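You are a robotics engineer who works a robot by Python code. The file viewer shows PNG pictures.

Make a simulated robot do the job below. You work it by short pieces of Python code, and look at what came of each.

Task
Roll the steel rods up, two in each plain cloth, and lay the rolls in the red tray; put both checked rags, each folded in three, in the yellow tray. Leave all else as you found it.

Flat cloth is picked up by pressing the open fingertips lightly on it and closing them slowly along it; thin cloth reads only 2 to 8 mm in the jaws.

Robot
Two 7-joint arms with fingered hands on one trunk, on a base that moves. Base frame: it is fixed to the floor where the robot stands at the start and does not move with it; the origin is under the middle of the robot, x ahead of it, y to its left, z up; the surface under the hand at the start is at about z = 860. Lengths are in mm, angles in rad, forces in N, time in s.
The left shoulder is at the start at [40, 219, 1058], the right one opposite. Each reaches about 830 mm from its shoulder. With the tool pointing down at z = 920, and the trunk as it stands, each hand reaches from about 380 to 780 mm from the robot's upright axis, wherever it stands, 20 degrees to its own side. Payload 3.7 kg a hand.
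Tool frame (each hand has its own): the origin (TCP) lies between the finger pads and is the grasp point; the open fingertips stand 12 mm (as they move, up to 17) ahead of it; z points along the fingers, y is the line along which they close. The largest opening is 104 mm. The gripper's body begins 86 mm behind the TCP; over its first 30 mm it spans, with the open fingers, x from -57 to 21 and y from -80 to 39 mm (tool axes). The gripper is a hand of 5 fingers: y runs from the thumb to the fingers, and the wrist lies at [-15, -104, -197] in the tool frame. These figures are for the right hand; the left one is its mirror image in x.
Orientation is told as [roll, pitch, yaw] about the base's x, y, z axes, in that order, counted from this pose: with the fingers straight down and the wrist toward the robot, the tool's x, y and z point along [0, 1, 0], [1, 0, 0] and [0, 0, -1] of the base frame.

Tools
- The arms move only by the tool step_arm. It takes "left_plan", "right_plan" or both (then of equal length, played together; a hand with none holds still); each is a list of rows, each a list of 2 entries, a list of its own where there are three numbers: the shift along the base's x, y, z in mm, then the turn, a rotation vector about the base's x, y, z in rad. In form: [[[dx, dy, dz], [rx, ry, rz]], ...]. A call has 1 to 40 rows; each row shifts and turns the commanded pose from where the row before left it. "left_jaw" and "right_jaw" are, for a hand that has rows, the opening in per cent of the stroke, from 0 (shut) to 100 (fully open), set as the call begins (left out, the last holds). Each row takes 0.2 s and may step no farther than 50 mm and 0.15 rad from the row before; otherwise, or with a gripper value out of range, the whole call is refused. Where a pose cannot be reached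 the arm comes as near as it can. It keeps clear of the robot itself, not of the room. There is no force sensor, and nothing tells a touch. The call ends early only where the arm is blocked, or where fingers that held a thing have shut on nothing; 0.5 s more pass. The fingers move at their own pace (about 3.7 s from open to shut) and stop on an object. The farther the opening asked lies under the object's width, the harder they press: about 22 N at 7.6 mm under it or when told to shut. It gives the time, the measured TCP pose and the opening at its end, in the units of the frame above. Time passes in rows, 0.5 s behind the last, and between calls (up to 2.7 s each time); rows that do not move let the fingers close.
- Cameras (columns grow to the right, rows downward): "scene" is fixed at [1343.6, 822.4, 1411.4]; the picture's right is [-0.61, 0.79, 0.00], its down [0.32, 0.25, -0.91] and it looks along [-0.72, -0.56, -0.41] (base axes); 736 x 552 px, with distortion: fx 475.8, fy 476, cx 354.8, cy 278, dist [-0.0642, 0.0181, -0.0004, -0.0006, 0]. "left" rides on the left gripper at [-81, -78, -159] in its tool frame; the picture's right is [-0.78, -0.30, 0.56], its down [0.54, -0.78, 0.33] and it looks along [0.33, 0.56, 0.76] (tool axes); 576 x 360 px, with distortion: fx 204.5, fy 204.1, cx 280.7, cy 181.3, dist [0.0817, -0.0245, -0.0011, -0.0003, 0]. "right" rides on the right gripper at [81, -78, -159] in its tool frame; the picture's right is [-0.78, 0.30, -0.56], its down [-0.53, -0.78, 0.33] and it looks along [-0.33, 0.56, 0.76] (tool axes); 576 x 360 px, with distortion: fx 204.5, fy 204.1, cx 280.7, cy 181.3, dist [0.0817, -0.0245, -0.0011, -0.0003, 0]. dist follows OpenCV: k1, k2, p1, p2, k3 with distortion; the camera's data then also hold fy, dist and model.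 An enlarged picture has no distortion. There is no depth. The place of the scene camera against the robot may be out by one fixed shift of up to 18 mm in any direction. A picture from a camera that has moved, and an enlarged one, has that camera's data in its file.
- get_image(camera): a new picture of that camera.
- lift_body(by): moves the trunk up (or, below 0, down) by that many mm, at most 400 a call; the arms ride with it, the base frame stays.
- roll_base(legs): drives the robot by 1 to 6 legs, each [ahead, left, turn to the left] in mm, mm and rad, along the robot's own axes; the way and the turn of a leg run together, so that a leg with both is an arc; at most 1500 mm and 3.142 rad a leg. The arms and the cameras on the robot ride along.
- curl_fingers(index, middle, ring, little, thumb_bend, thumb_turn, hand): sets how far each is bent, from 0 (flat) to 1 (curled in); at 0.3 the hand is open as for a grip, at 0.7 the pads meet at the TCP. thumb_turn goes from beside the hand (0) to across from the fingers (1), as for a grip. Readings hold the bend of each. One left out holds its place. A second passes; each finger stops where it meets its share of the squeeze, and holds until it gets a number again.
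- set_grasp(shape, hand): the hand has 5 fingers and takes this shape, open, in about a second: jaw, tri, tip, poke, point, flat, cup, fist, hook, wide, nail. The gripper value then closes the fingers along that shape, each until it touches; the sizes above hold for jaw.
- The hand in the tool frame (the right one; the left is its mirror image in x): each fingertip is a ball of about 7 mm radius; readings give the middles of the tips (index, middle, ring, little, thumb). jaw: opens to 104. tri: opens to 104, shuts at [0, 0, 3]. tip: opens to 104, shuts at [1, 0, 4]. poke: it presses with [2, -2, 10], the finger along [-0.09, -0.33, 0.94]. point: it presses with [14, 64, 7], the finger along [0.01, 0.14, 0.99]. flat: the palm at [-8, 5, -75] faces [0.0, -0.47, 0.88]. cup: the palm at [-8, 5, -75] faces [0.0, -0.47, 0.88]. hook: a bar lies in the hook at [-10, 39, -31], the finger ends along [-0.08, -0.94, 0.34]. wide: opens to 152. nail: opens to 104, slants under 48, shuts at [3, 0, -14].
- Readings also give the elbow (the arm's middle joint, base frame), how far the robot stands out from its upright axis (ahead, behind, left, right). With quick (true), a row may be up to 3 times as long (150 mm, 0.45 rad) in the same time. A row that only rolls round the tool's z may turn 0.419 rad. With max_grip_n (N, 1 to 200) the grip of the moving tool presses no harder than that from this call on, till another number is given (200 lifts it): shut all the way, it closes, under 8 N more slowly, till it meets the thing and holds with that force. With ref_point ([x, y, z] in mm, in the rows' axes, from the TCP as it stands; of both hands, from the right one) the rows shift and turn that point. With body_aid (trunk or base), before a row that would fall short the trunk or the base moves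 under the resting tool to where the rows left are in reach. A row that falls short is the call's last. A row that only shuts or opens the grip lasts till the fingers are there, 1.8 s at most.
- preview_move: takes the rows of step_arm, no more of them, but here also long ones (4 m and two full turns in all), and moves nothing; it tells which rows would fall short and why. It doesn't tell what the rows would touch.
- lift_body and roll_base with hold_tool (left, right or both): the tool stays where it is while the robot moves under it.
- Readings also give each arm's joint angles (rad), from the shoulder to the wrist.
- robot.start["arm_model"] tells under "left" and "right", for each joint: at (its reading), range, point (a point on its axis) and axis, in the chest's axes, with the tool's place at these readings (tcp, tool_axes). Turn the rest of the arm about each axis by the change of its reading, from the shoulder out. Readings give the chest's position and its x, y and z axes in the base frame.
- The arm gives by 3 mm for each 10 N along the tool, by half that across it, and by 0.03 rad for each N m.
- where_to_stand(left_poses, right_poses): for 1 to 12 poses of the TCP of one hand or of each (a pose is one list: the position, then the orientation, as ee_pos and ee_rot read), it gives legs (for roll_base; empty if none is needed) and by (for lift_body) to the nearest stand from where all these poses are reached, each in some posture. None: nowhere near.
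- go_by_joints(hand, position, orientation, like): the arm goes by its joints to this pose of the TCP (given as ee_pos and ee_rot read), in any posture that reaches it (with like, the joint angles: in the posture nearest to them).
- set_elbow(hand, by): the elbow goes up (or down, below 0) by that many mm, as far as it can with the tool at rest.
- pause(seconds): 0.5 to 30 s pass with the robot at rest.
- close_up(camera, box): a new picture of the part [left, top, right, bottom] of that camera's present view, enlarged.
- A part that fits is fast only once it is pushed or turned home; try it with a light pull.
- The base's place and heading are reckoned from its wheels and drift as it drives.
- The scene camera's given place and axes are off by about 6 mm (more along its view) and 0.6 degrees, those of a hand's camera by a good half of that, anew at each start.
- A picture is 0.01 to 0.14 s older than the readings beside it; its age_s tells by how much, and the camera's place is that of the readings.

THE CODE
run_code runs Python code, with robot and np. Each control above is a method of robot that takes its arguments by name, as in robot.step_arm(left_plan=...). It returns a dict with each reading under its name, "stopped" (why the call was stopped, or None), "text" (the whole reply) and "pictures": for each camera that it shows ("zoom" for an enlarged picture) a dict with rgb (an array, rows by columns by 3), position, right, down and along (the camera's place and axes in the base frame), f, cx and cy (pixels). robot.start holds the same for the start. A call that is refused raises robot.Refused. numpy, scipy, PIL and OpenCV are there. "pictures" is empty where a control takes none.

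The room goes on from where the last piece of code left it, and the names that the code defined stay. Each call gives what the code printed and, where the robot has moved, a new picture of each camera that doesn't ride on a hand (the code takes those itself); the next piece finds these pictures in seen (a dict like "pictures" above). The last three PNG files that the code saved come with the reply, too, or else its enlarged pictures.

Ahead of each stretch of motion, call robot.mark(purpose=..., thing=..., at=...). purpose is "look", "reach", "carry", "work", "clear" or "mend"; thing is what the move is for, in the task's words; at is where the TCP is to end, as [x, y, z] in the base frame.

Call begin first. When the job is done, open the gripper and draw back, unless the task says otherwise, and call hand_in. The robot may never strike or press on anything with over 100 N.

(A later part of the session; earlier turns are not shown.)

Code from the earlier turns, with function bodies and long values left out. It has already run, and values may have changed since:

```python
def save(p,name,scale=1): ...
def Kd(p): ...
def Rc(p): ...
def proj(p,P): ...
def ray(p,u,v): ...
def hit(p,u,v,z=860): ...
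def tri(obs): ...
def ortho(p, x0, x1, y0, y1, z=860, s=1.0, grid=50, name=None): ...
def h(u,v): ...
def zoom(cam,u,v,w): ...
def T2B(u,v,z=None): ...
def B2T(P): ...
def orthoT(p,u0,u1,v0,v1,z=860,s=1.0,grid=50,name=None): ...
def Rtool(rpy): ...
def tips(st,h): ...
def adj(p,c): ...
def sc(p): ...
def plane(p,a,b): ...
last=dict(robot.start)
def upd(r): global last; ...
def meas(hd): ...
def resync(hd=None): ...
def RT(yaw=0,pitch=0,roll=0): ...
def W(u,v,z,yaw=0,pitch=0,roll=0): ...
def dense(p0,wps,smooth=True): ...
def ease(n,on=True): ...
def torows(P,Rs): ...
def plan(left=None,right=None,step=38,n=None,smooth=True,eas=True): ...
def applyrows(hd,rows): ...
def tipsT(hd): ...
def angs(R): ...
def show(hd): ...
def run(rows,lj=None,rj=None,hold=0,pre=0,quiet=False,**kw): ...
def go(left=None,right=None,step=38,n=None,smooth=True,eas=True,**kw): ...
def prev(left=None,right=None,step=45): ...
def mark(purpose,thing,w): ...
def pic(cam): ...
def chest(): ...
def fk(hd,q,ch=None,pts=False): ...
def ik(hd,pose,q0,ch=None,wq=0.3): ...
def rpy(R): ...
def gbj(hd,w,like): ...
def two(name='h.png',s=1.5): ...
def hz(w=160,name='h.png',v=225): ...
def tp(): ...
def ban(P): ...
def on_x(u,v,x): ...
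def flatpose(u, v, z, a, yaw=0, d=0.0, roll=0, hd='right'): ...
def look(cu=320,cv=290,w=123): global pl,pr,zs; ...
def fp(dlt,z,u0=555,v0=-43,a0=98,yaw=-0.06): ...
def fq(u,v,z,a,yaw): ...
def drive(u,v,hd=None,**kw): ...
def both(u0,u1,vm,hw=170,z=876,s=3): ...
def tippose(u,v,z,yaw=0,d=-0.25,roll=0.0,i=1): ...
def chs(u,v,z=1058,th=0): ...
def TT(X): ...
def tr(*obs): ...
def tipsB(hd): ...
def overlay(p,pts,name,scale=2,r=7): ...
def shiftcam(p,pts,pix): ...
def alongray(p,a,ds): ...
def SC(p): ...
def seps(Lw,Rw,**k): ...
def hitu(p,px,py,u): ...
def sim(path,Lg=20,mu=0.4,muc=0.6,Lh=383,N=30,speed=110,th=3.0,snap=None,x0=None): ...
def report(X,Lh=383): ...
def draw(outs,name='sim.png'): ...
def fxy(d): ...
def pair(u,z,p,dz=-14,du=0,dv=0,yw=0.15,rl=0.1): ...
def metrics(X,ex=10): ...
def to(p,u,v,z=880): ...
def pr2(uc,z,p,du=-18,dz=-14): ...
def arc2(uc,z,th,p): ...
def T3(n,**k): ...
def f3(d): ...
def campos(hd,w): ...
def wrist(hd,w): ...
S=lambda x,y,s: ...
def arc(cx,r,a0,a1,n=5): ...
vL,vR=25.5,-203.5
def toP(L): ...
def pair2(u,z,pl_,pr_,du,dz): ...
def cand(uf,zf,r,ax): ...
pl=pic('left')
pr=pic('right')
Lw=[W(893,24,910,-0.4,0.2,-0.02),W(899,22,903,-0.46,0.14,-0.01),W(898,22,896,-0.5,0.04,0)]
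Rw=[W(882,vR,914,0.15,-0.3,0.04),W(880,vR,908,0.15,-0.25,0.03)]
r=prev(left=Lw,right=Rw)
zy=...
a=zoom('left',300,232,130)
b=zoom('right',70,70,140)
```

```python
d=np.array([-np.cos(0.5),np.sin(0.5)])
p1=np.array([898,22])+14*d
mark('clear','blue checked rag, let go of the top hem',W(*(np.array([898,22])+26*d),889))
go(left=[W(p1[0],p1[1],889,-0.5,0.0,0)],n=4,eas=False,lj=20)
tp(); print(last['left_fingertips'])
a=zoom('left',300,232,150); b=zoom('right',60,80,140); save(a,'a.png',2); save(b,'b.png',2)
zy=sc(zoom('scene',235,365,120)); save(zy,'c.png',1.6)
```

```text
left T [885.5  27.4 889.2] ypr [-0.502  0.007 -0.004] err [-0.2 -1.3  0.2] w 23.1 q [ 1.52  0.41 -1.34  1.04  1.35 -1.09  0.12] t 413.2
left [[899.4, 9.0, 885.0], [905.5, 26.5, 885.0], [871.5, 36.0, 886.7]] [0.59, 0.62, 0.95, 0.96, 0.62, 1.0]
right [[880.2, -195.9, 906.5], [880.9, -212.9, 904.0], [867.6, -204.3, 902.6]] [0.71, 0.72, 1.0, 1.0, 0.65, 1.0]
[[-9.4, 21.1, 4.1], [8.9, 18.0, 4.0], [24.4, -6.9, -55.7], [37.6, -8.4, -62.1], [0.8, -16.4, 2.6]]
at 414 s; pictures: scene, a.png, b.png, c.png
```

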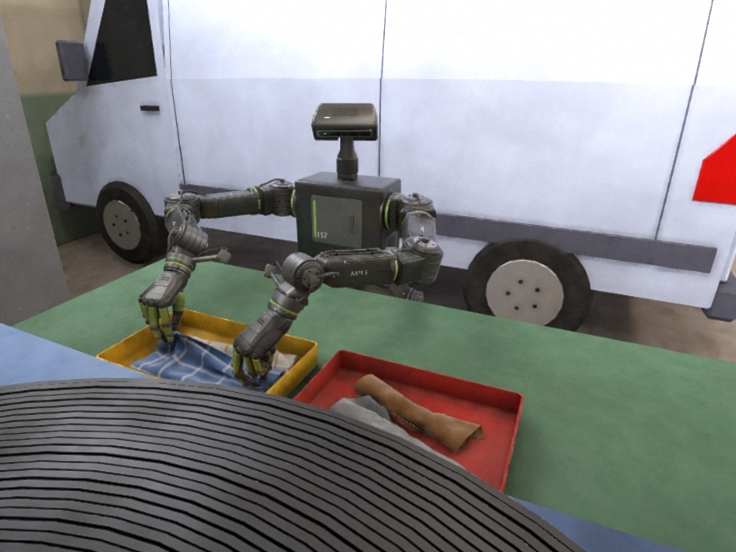

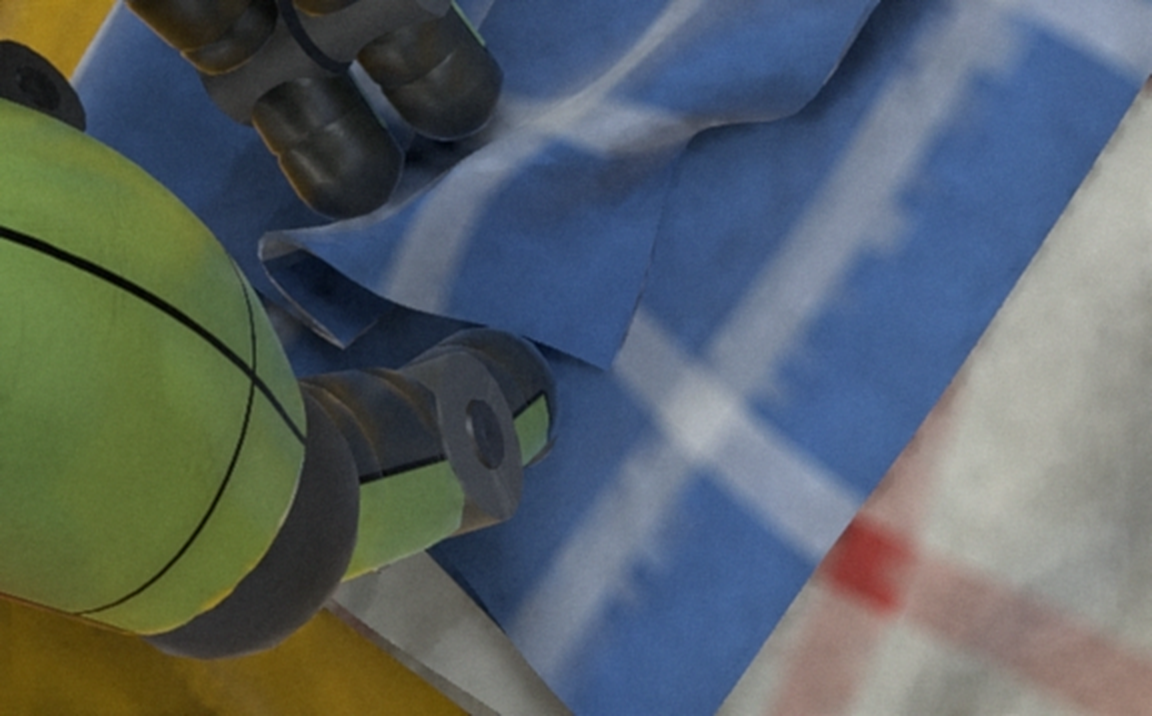

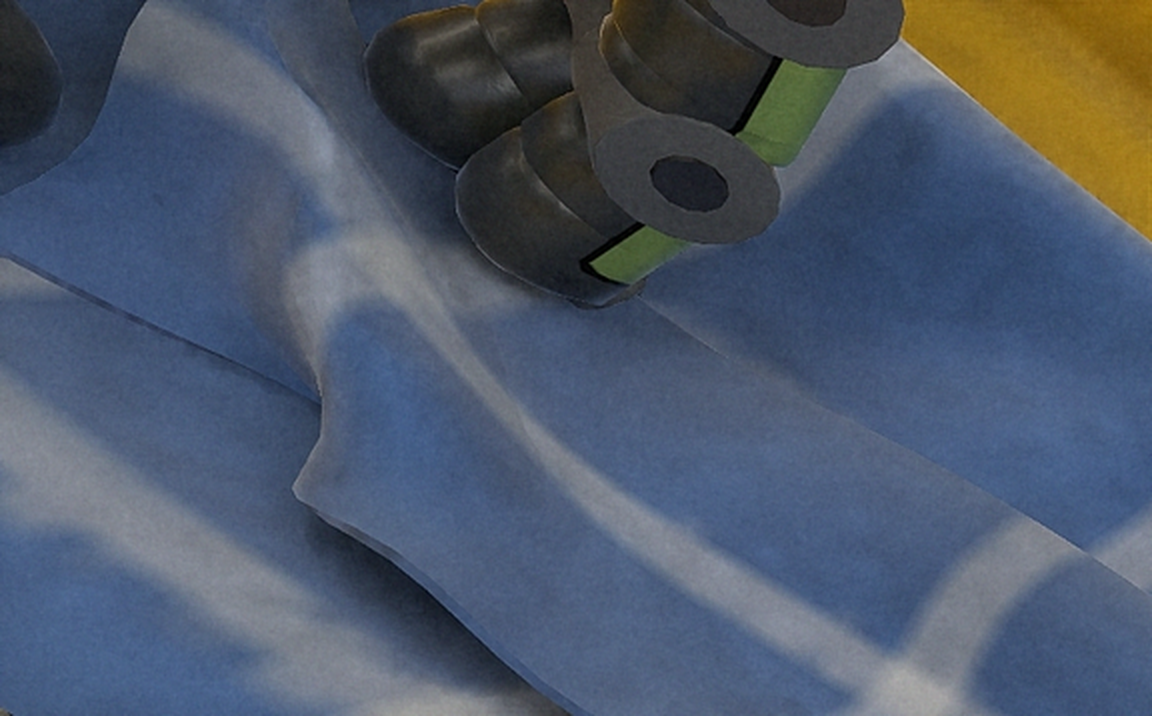

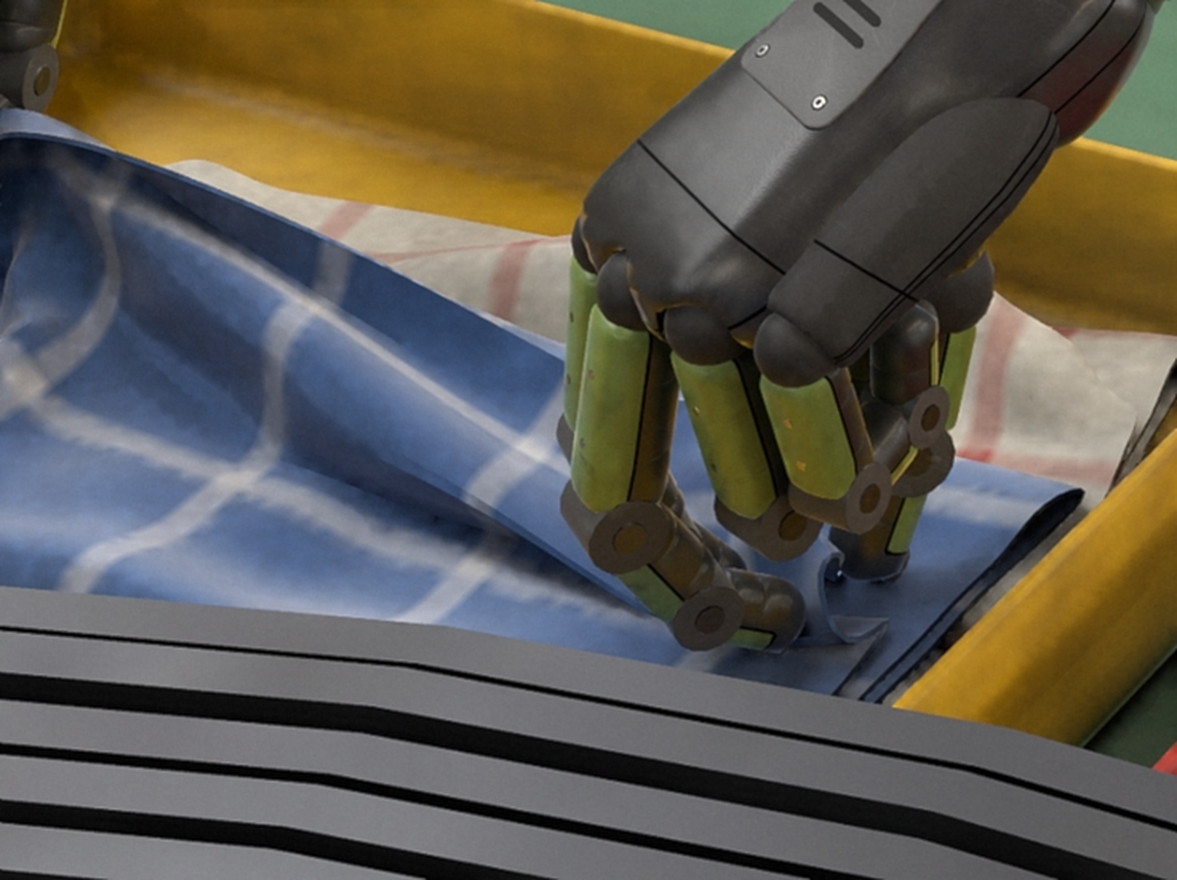

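```python
Lw=[W(876,30,894,-0.48,0.08,0),W(858,35,896,-0.45,0.16,0)]
Rw=[W(870,vR,908,0.15,-0.12,0.02),W(853,vR,908,0.15,0.02,0)]
r=prev(left=Lw,right=Rw)
if 'every row' in r['text']:
    mark('clear','blue checked rag, let go of the top hem',W(825,vR,930))
    go(left=Lw,right=Rw,n=6,rj=20)
    tp()
    zy=sc(zoom('scene',215,350,180)); save(zy,'c.png',1.6)
    a=zoom('left',320,215,220); b=zoom('right',250,215,220); save(a,'a.png',2); save(b,'b.png',2)
```

```text
every row is in reach
left fingertips at the last pose, as now bent (base frame): [[846.0, 207.0, 889.0], [845.0, 224.0, 890.0], [840.0, 243.0, 957.0], [842.0, 254.0, 963.0], [818.0, 222.0, 895.0]]
right fingertips at the last pose, as now bent (base frame): [[875.0, -6.0, 905.0], [879.0, -23.0, 904.0], [883.0, -39.0, 974.0], [886.0, -51.0, 979.0], [864.0, -18.0, 906.0]]
left T [858.3  33.8 895.7] ypr [-0.453  0.164 -0.002] err [ 0.3 -1.2 -0.3] w 23.1 q [ 1.57  0.39 -1.36  1.03  1.37 -1.28  0.18] t 415.7
right T [ 852.6 -203.7  908.9] ypr [ 0.151  0.023 -0.   ] err [-0.4 -0.2  0.9] w 19.1 q [ 1.69  0.48 -1.58  1.31  1.24 -1.16  0.75] t 415.7
left [[868.7, 18.8, 889.3], [877.5, 34.4, 888.8], [841.3, 42.1, 896.6]] [0.62, 0.62, 0.95, 0.96, 0.61, 1.0]
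right [[868.6, -192.0, 904.2], [870.9, -210.5, 904.3], [833.4, -206.5, 906.0]] [0.62, 0.62, 0.95, 0.96, 0.63, 1.0]
at 416 s; pictures: scene, c.png, a.png, b.png
```

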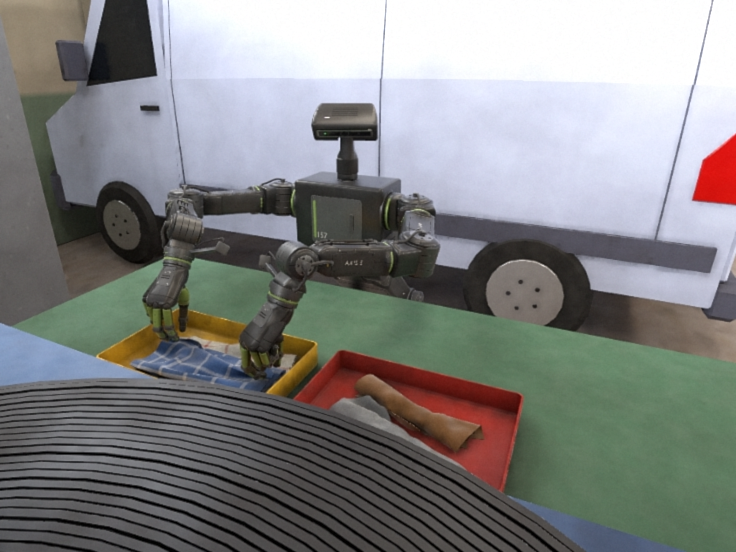

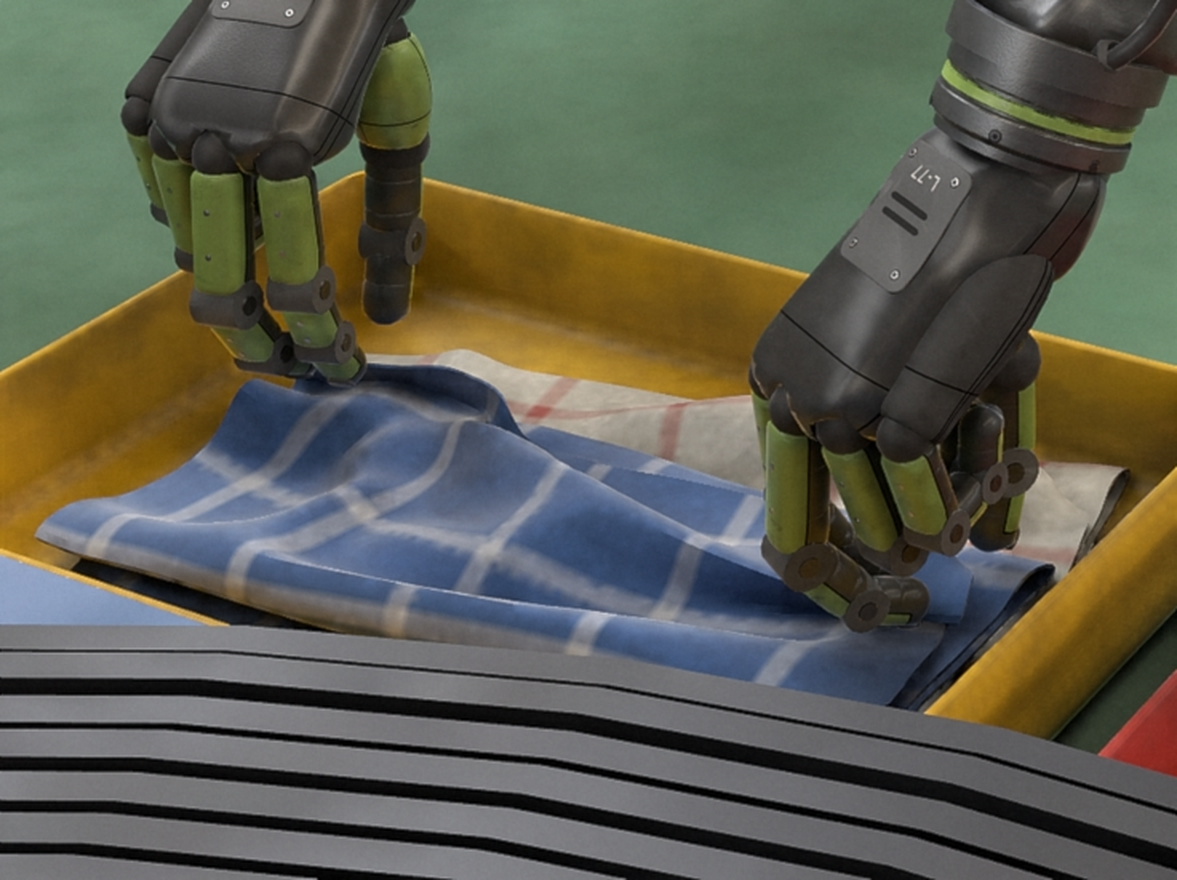

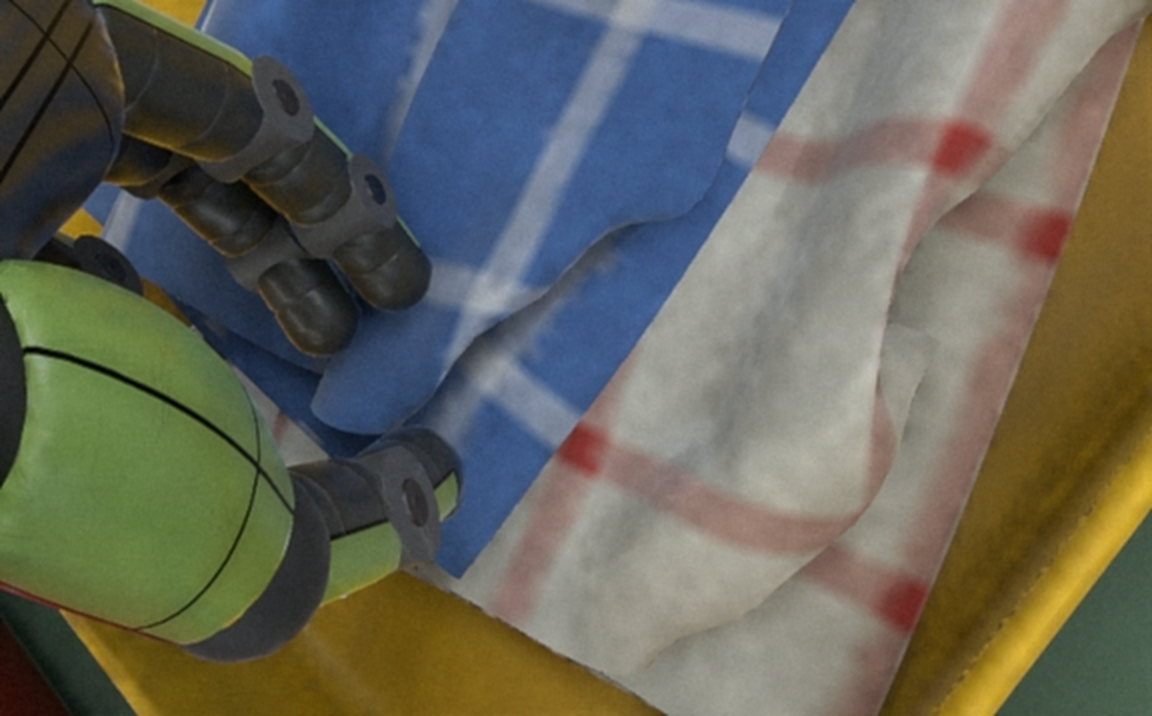

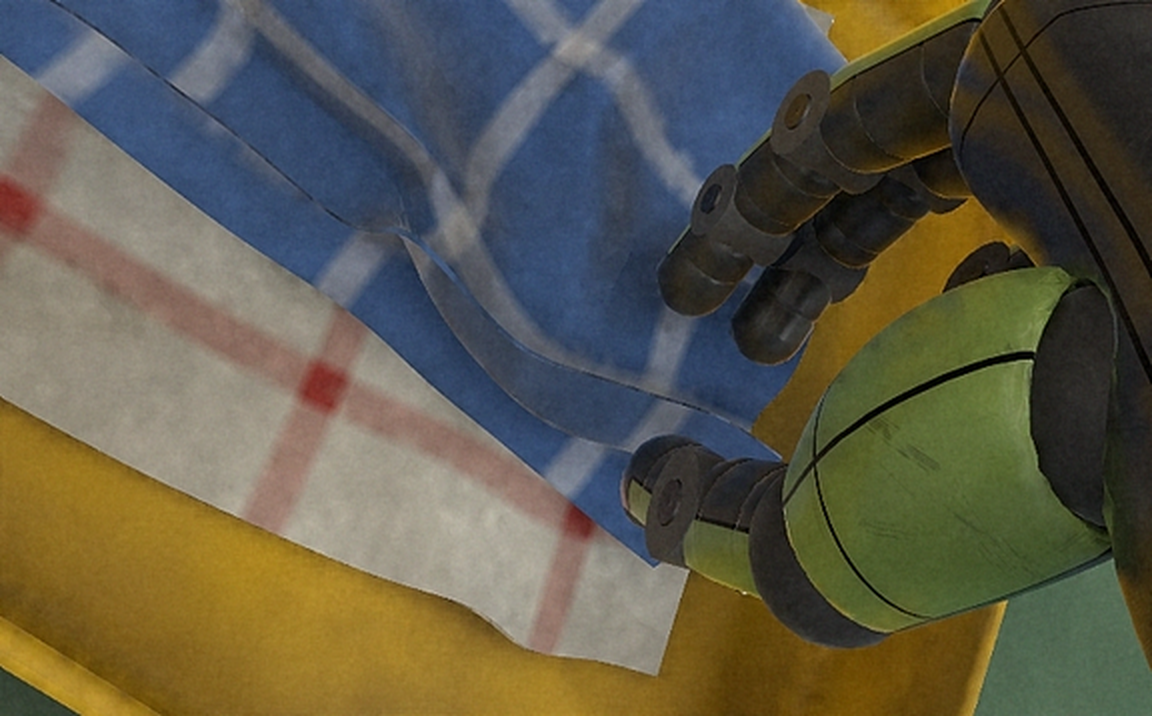

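```python
pl=pic('left'); pr=pic('right')
orthoT(pl,760,1020,-280,120,z=886,s=2.8,name='a.png')
orthoT(pr,760,1020,-280,120,z=886,s=2.8,name='b.png')
b2=zoom('right',60,80,150); save(b2,'c.png',2)
```

```text
at 416 s; pictures: a.png, b.png, c.png
```

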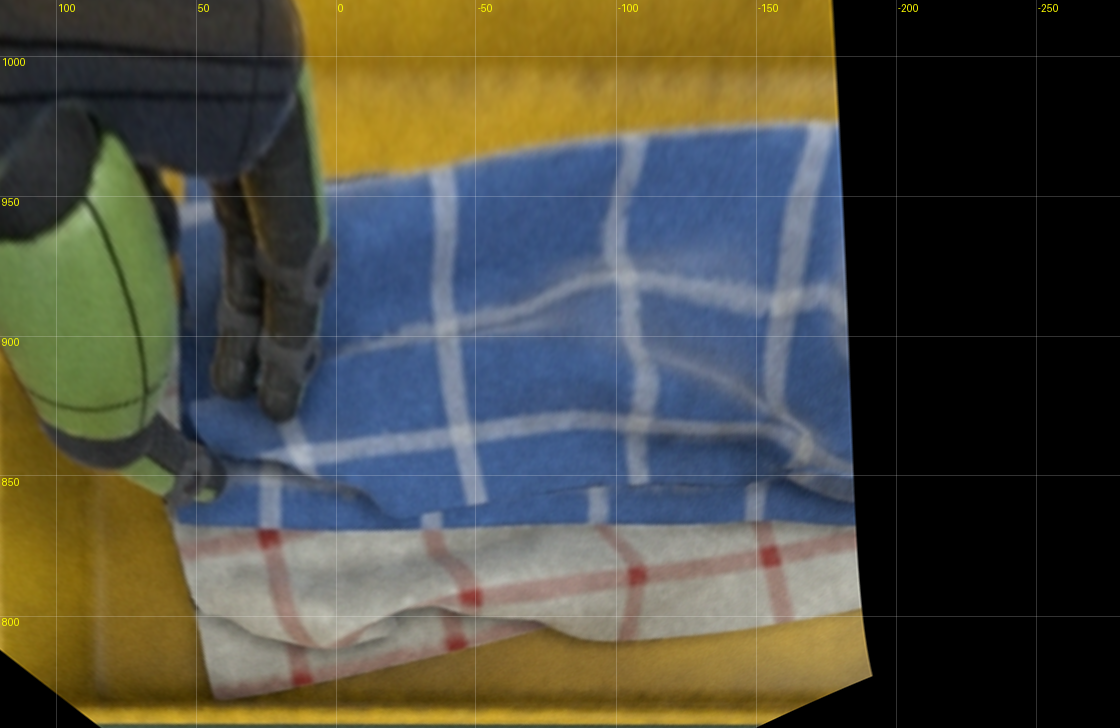

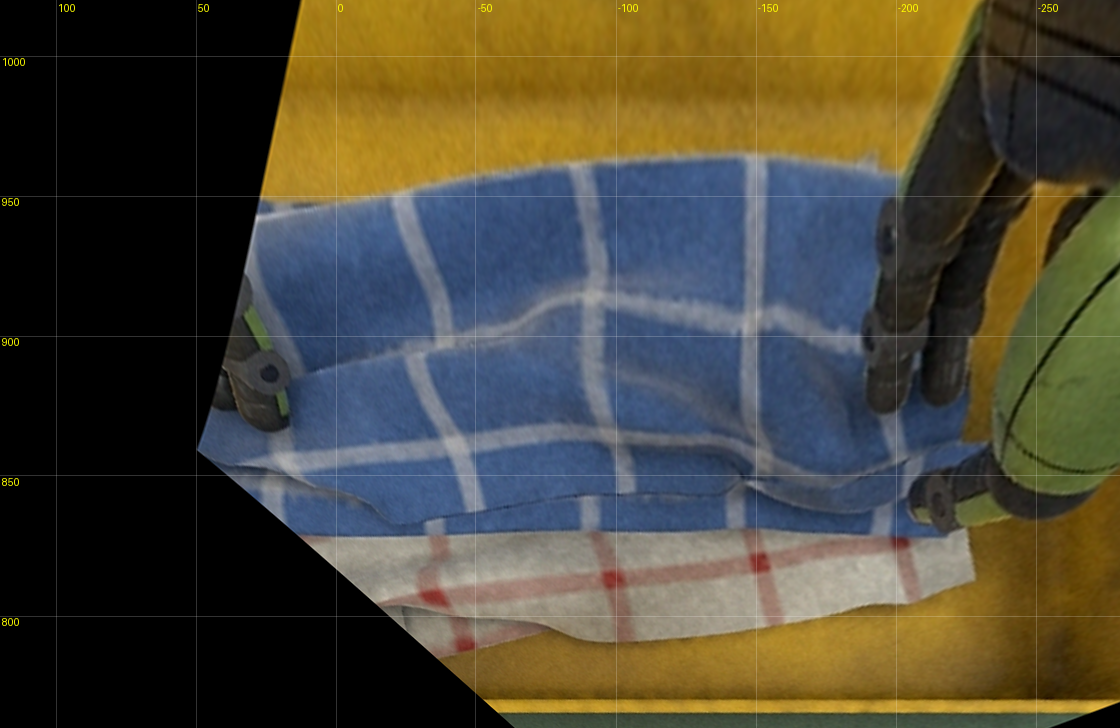

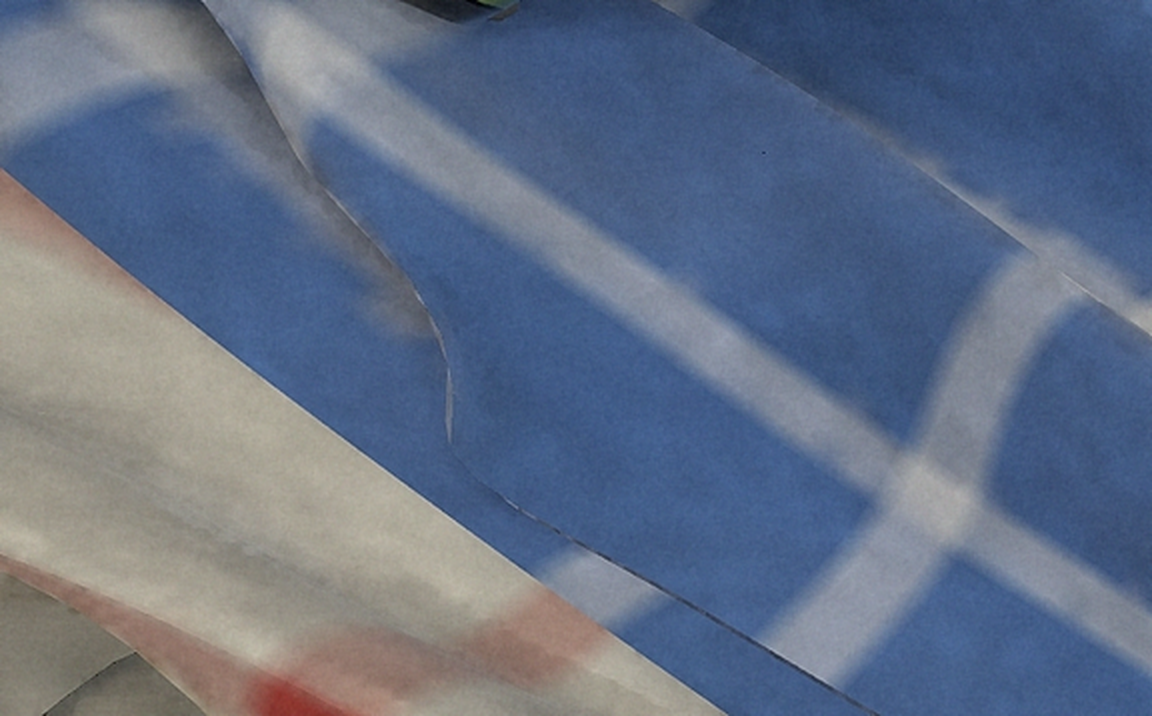

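```python
Lw=[W(857,35,915,-0.43,0.16,0),W(845,45,975,-0.3,0.12,0)]
Rw=[W(851,vR,928,0.15,0.03,0),W(842,-215,985,0.2,0.1,0)]
r=prev(left=Lw,right=Rw)
if 'every row' in r['text']:
    mark('clear','blue checked rag',Rw[-1])
    go(left=Lw,right=Rw,n=5)
    zy=sc(zoom('scene',215,355,180)); save(zy,'c.png',1.6)
    pl=pic('left'); pr=pic('right')
    a=zoom('left',420,150,300); b=zoom('right',150,150,300); save(a,'a.png',2); save(b,'b.png',2)
```

```text
every row is in reach
left fingertips at the last pose, as now bent (base frame): [[831.0, 216.0, 969.0], [833.0, 234.0, 969.0], [817.0, 251.0, 1030.0], [818.0, 262.0, 1038.0], [797.0, 228.0, 975.0]]
right fingertips at the last pose, as now bent (base frame): [[880.0, -13.0, 980.0], [887.0, -29.0, 980.0], [877.0, -51.0, 1041.0], [881.0, -61.0, 1048.0], [851.0, -36.0, 984.0]]
left T [845.1  44.3 975.5] ypr [-0.303  0.117 -0.   ] err [ 0.1 -0.7  0.5] w 23.1 q [ 1.71  0.44 -1.35  1.14  1.36 -1.38  0.39] t 417.4
right T [ 842.  -215.1  985.3] ypr [ 0.198  0.096 -0.002] err [-0.  -0.1  0.3] w 19.1 q [ 1.81  0.45 -1.52  1.19  1.43 -1.32  0.56] t 417.4
at 417 s; pictures: scene, c.png, a.png, b.png
```

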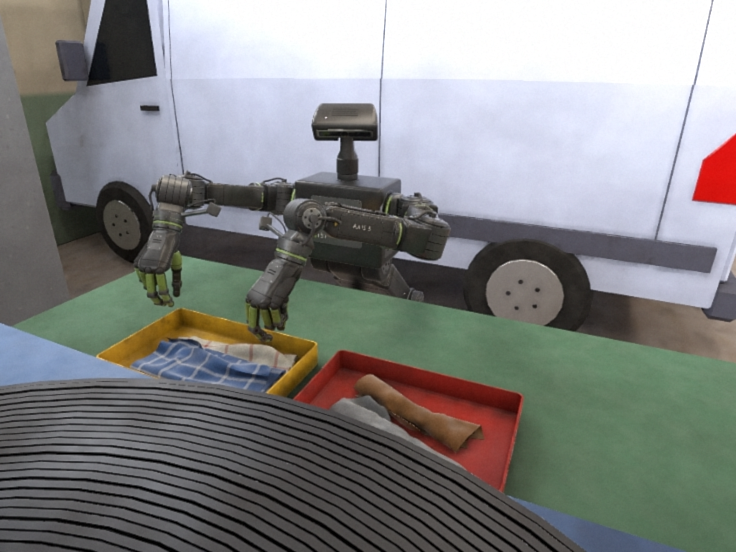

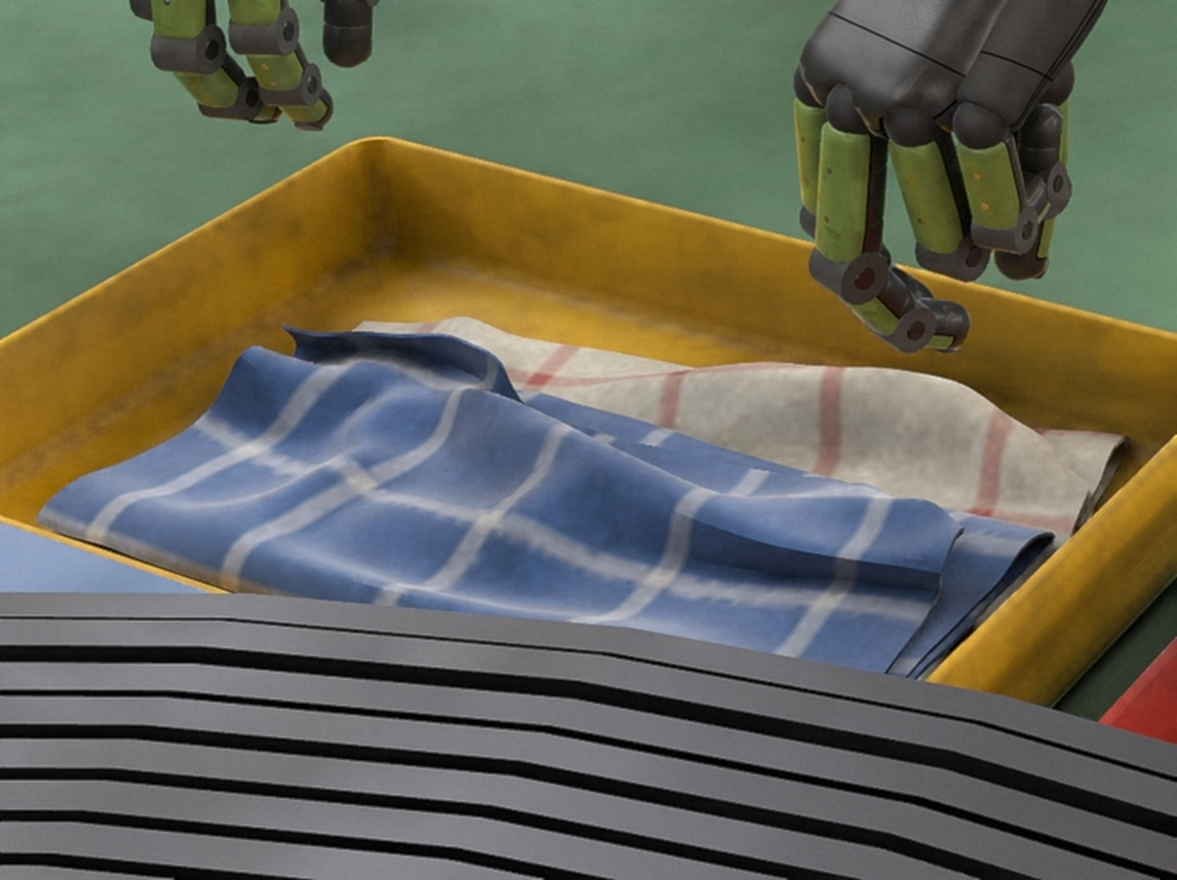

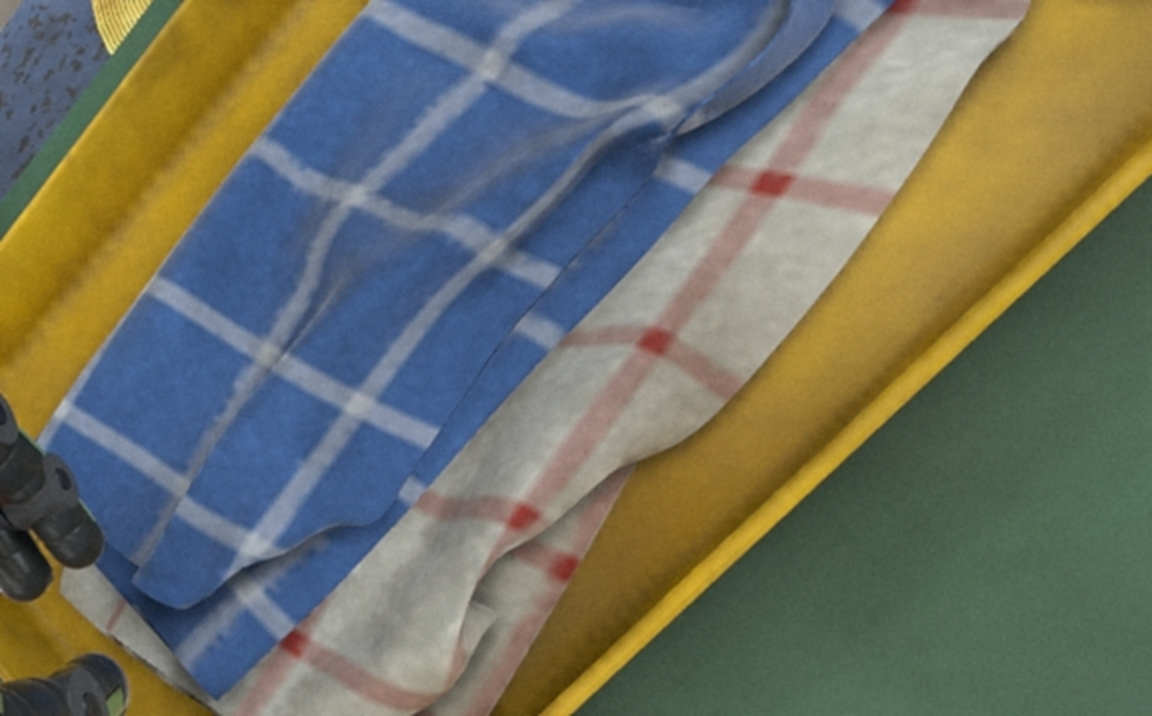

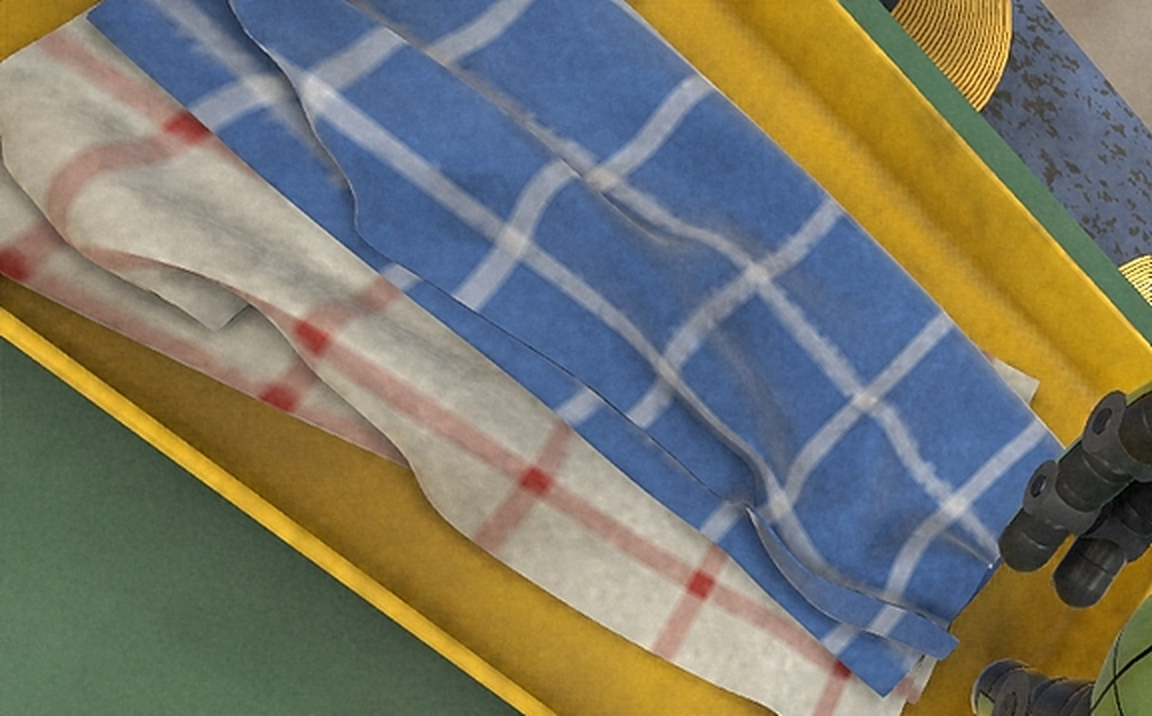

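```python
tl=tipsB('left'); trr=tipsB('right')
zw=sc(zoom('scene',215,335,200))
P={'r2c1':((272,450),None,(950,507)),'r2c2':((362,477),(490,68),(868,400)),'r2c3':((485,523),(350,195),(757,273)),'r2c4':((655,578),(268,357),(598,178)),'r2c5':((835,598),None,None),
   'r1c4':((697,495),(357,405),(517,243)),'r1c5':((880,500),(255,548),(312,95)),'r1c3':((562,428),(492,252),(668,368)),'r1c2':((455,392),(655,108),(780,503)),'r1c1':((345,365),None,(892,600)),
   'K2':((283,327),None,(958,640)),'creaseL':((1053,535),(218,697),(88,15)),'beige ridge c4':((833,368),(523,517),(310,337))}
for k,(s_,l_,r_) in P.items():
    ob=[(zy,*S(*s_,1.6))]
    if l_: ob.append((a,*S(*l_,2)))
    if r_: ob.append((b,*S(*r_,2)))
    if len(ob)>1: print(k,tr(*ob))
orthoT(pl,740,1020,-280,120,z=884,s=2.8,name='a.png')
orthoT(pr,740,1020,-280,120,z=884,s=2.8,name='b.png')
save(sc(zoom('scene',180,347,70)),'c.png',1.5)
```

```text
r2c1 (array([ 900. , -196.4,  877. ]), array([3.8, 3.8]))
r2c2 (array([ 906.9, -150.2,  886.1]), array([5.3, 5.9, 0.9]))
r2c3 (array([913.3, -93.6, 888.7]), array([5. , 6.7, 1.9]))
r2c4 (array([903.3, -36.7, 877.7]), array([3.6, 5.2, 1.8]))
r1c4 (array([866.3, -43.8, 882.7]), array([1.8, 1.9, 3.2]))
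r1c5 (array([855.2,  14.1, 890.1]), array([2.3, 3.6, 1.6]))
r1c3 (array([ 864. , -100.9,  891.2]), array([1.7, 3.4, 2.5]))
r1c2 (array([ 856.6, -155.1,  887.9]), array([3.8, 6.1, 2.9]))
r1c1 (array([ 857.1, -202. ,  883.1]), array([1.1, 1.1]))
K2 (array([ 858.4, -227. ,  892.5]), array([1.4, 1.4]))
creaseL (array([834.6,  61.4, 877.3]), array([3.6, 4.2, 1.4]))
beige ridge c4 (array([804.2, -41.6, 895.7]), array([3.3, 4.5, 2. ]))
at 417 s; pictures: a.png, b.png, c.png
```

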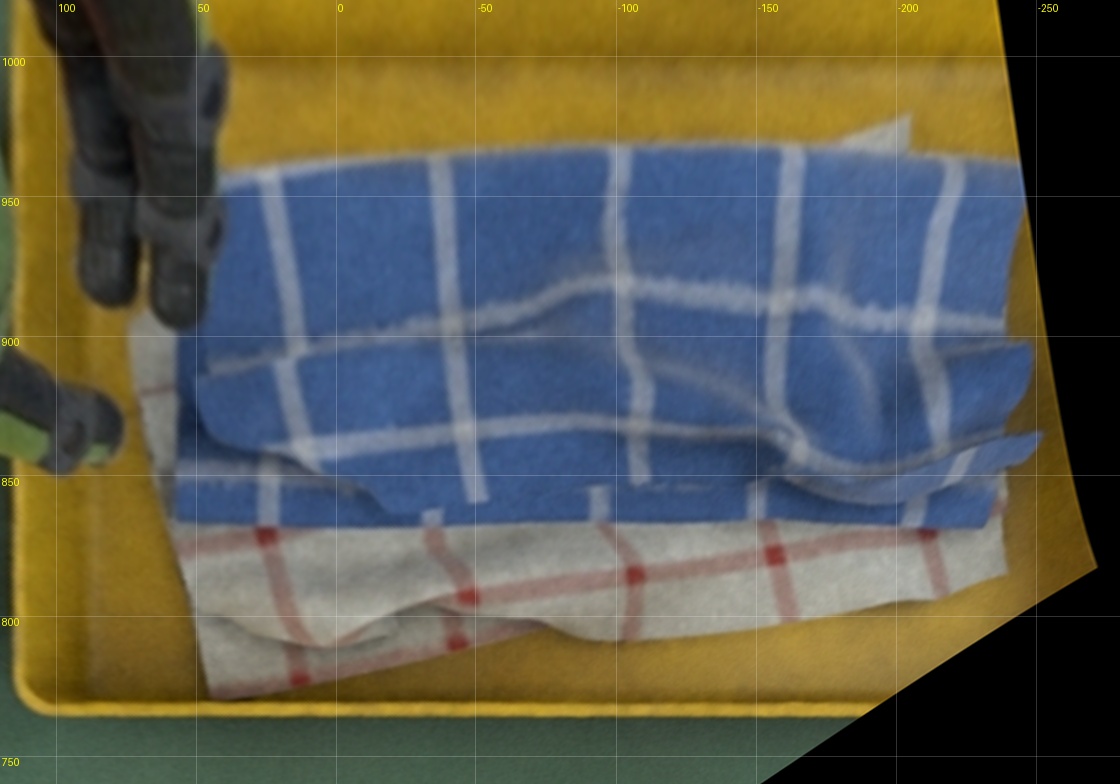

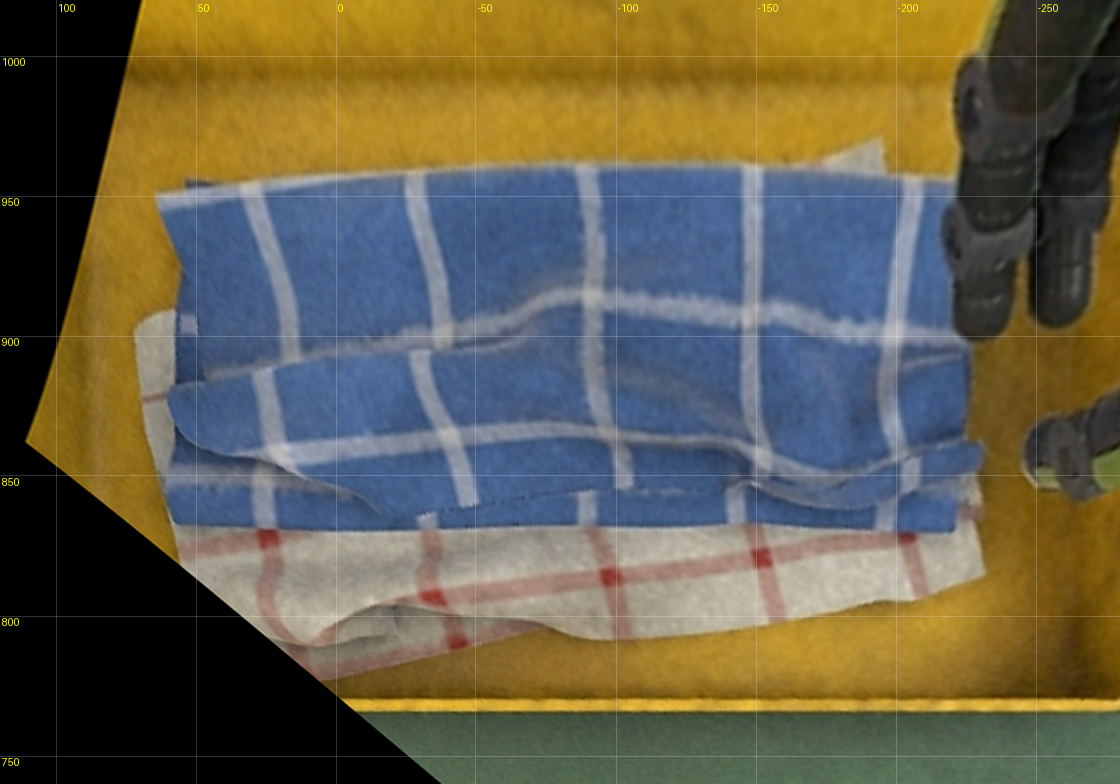

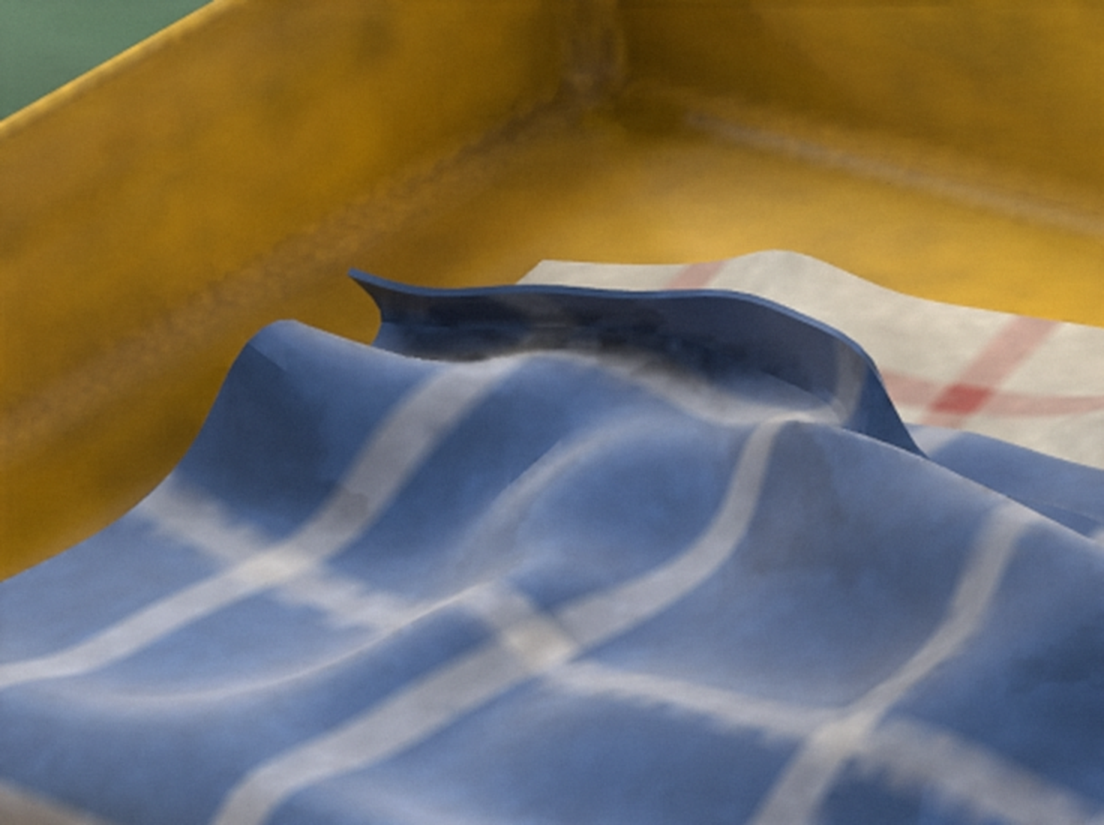

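```python
Lw=[W(770,85,1025,-0.2,0.02,0),W(660,130,1050,-0.1,-0.1,0)]
Rw=[W(770,-250,1030,0.15,0.02,0),W(660,-295,1050,0.1,-0.1,0)]
r=prev(left=Lw,right=Rw)
if 'every row' in r['text']:
    mark('clear','blue checked rag',Rw[-1])
    go(left=Lw,right=Rw,n=13,lj=100,rj=100)
    print(last['left_grip_width'],last['right_grip_width'])
    save(sc(zoom('scene',310,385,460)),'a.png',1.8)
    pl=pic('left'); pr=pic('right'); save(pl,'b.png',2); save(pr,'c.png',2)
```

```text
every row is in reach
left fingertips at the last pose, as now bent (base frame): [[635.0, 262.0, 1048.0], [634.0, 280.0, 1048.0], [601.0, 293.0, 1104.0], [598.0, 303.0, 1111.0], [599.0, 267.0, 1046.0]]
right fingertips at the last pose, as now bent (base frame): [[722.0, -131.0, 1048.0], [727.0, -148.0, 1048.0], [704.0, -173.0, 1104.0], [706.0, -184.0, 1111.0], [690.0, -151.0, 1046.0]]
left T [ 660.2  129.3 1050. ] ypr [-0.1   -0.094 -0.003] err [ 0.2 -0.7  0. ] w 98.6 q [ 1.84  1.03 -1.2   2.09  1.38 -1.59  0.94] t 420.6
right T [ 659.3 -295.2 1050.5] ypr [ 0.102 -0.101  0.   ] err [-0.7 -0.2  0.5] w 101.2 q [ 2.03  1.03 -1.44  2.1   1.42 -1.49  0.99] t 420.6
98.6 101.2
at 421 s; pictures: scene, a.png, b.png, c.png
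```

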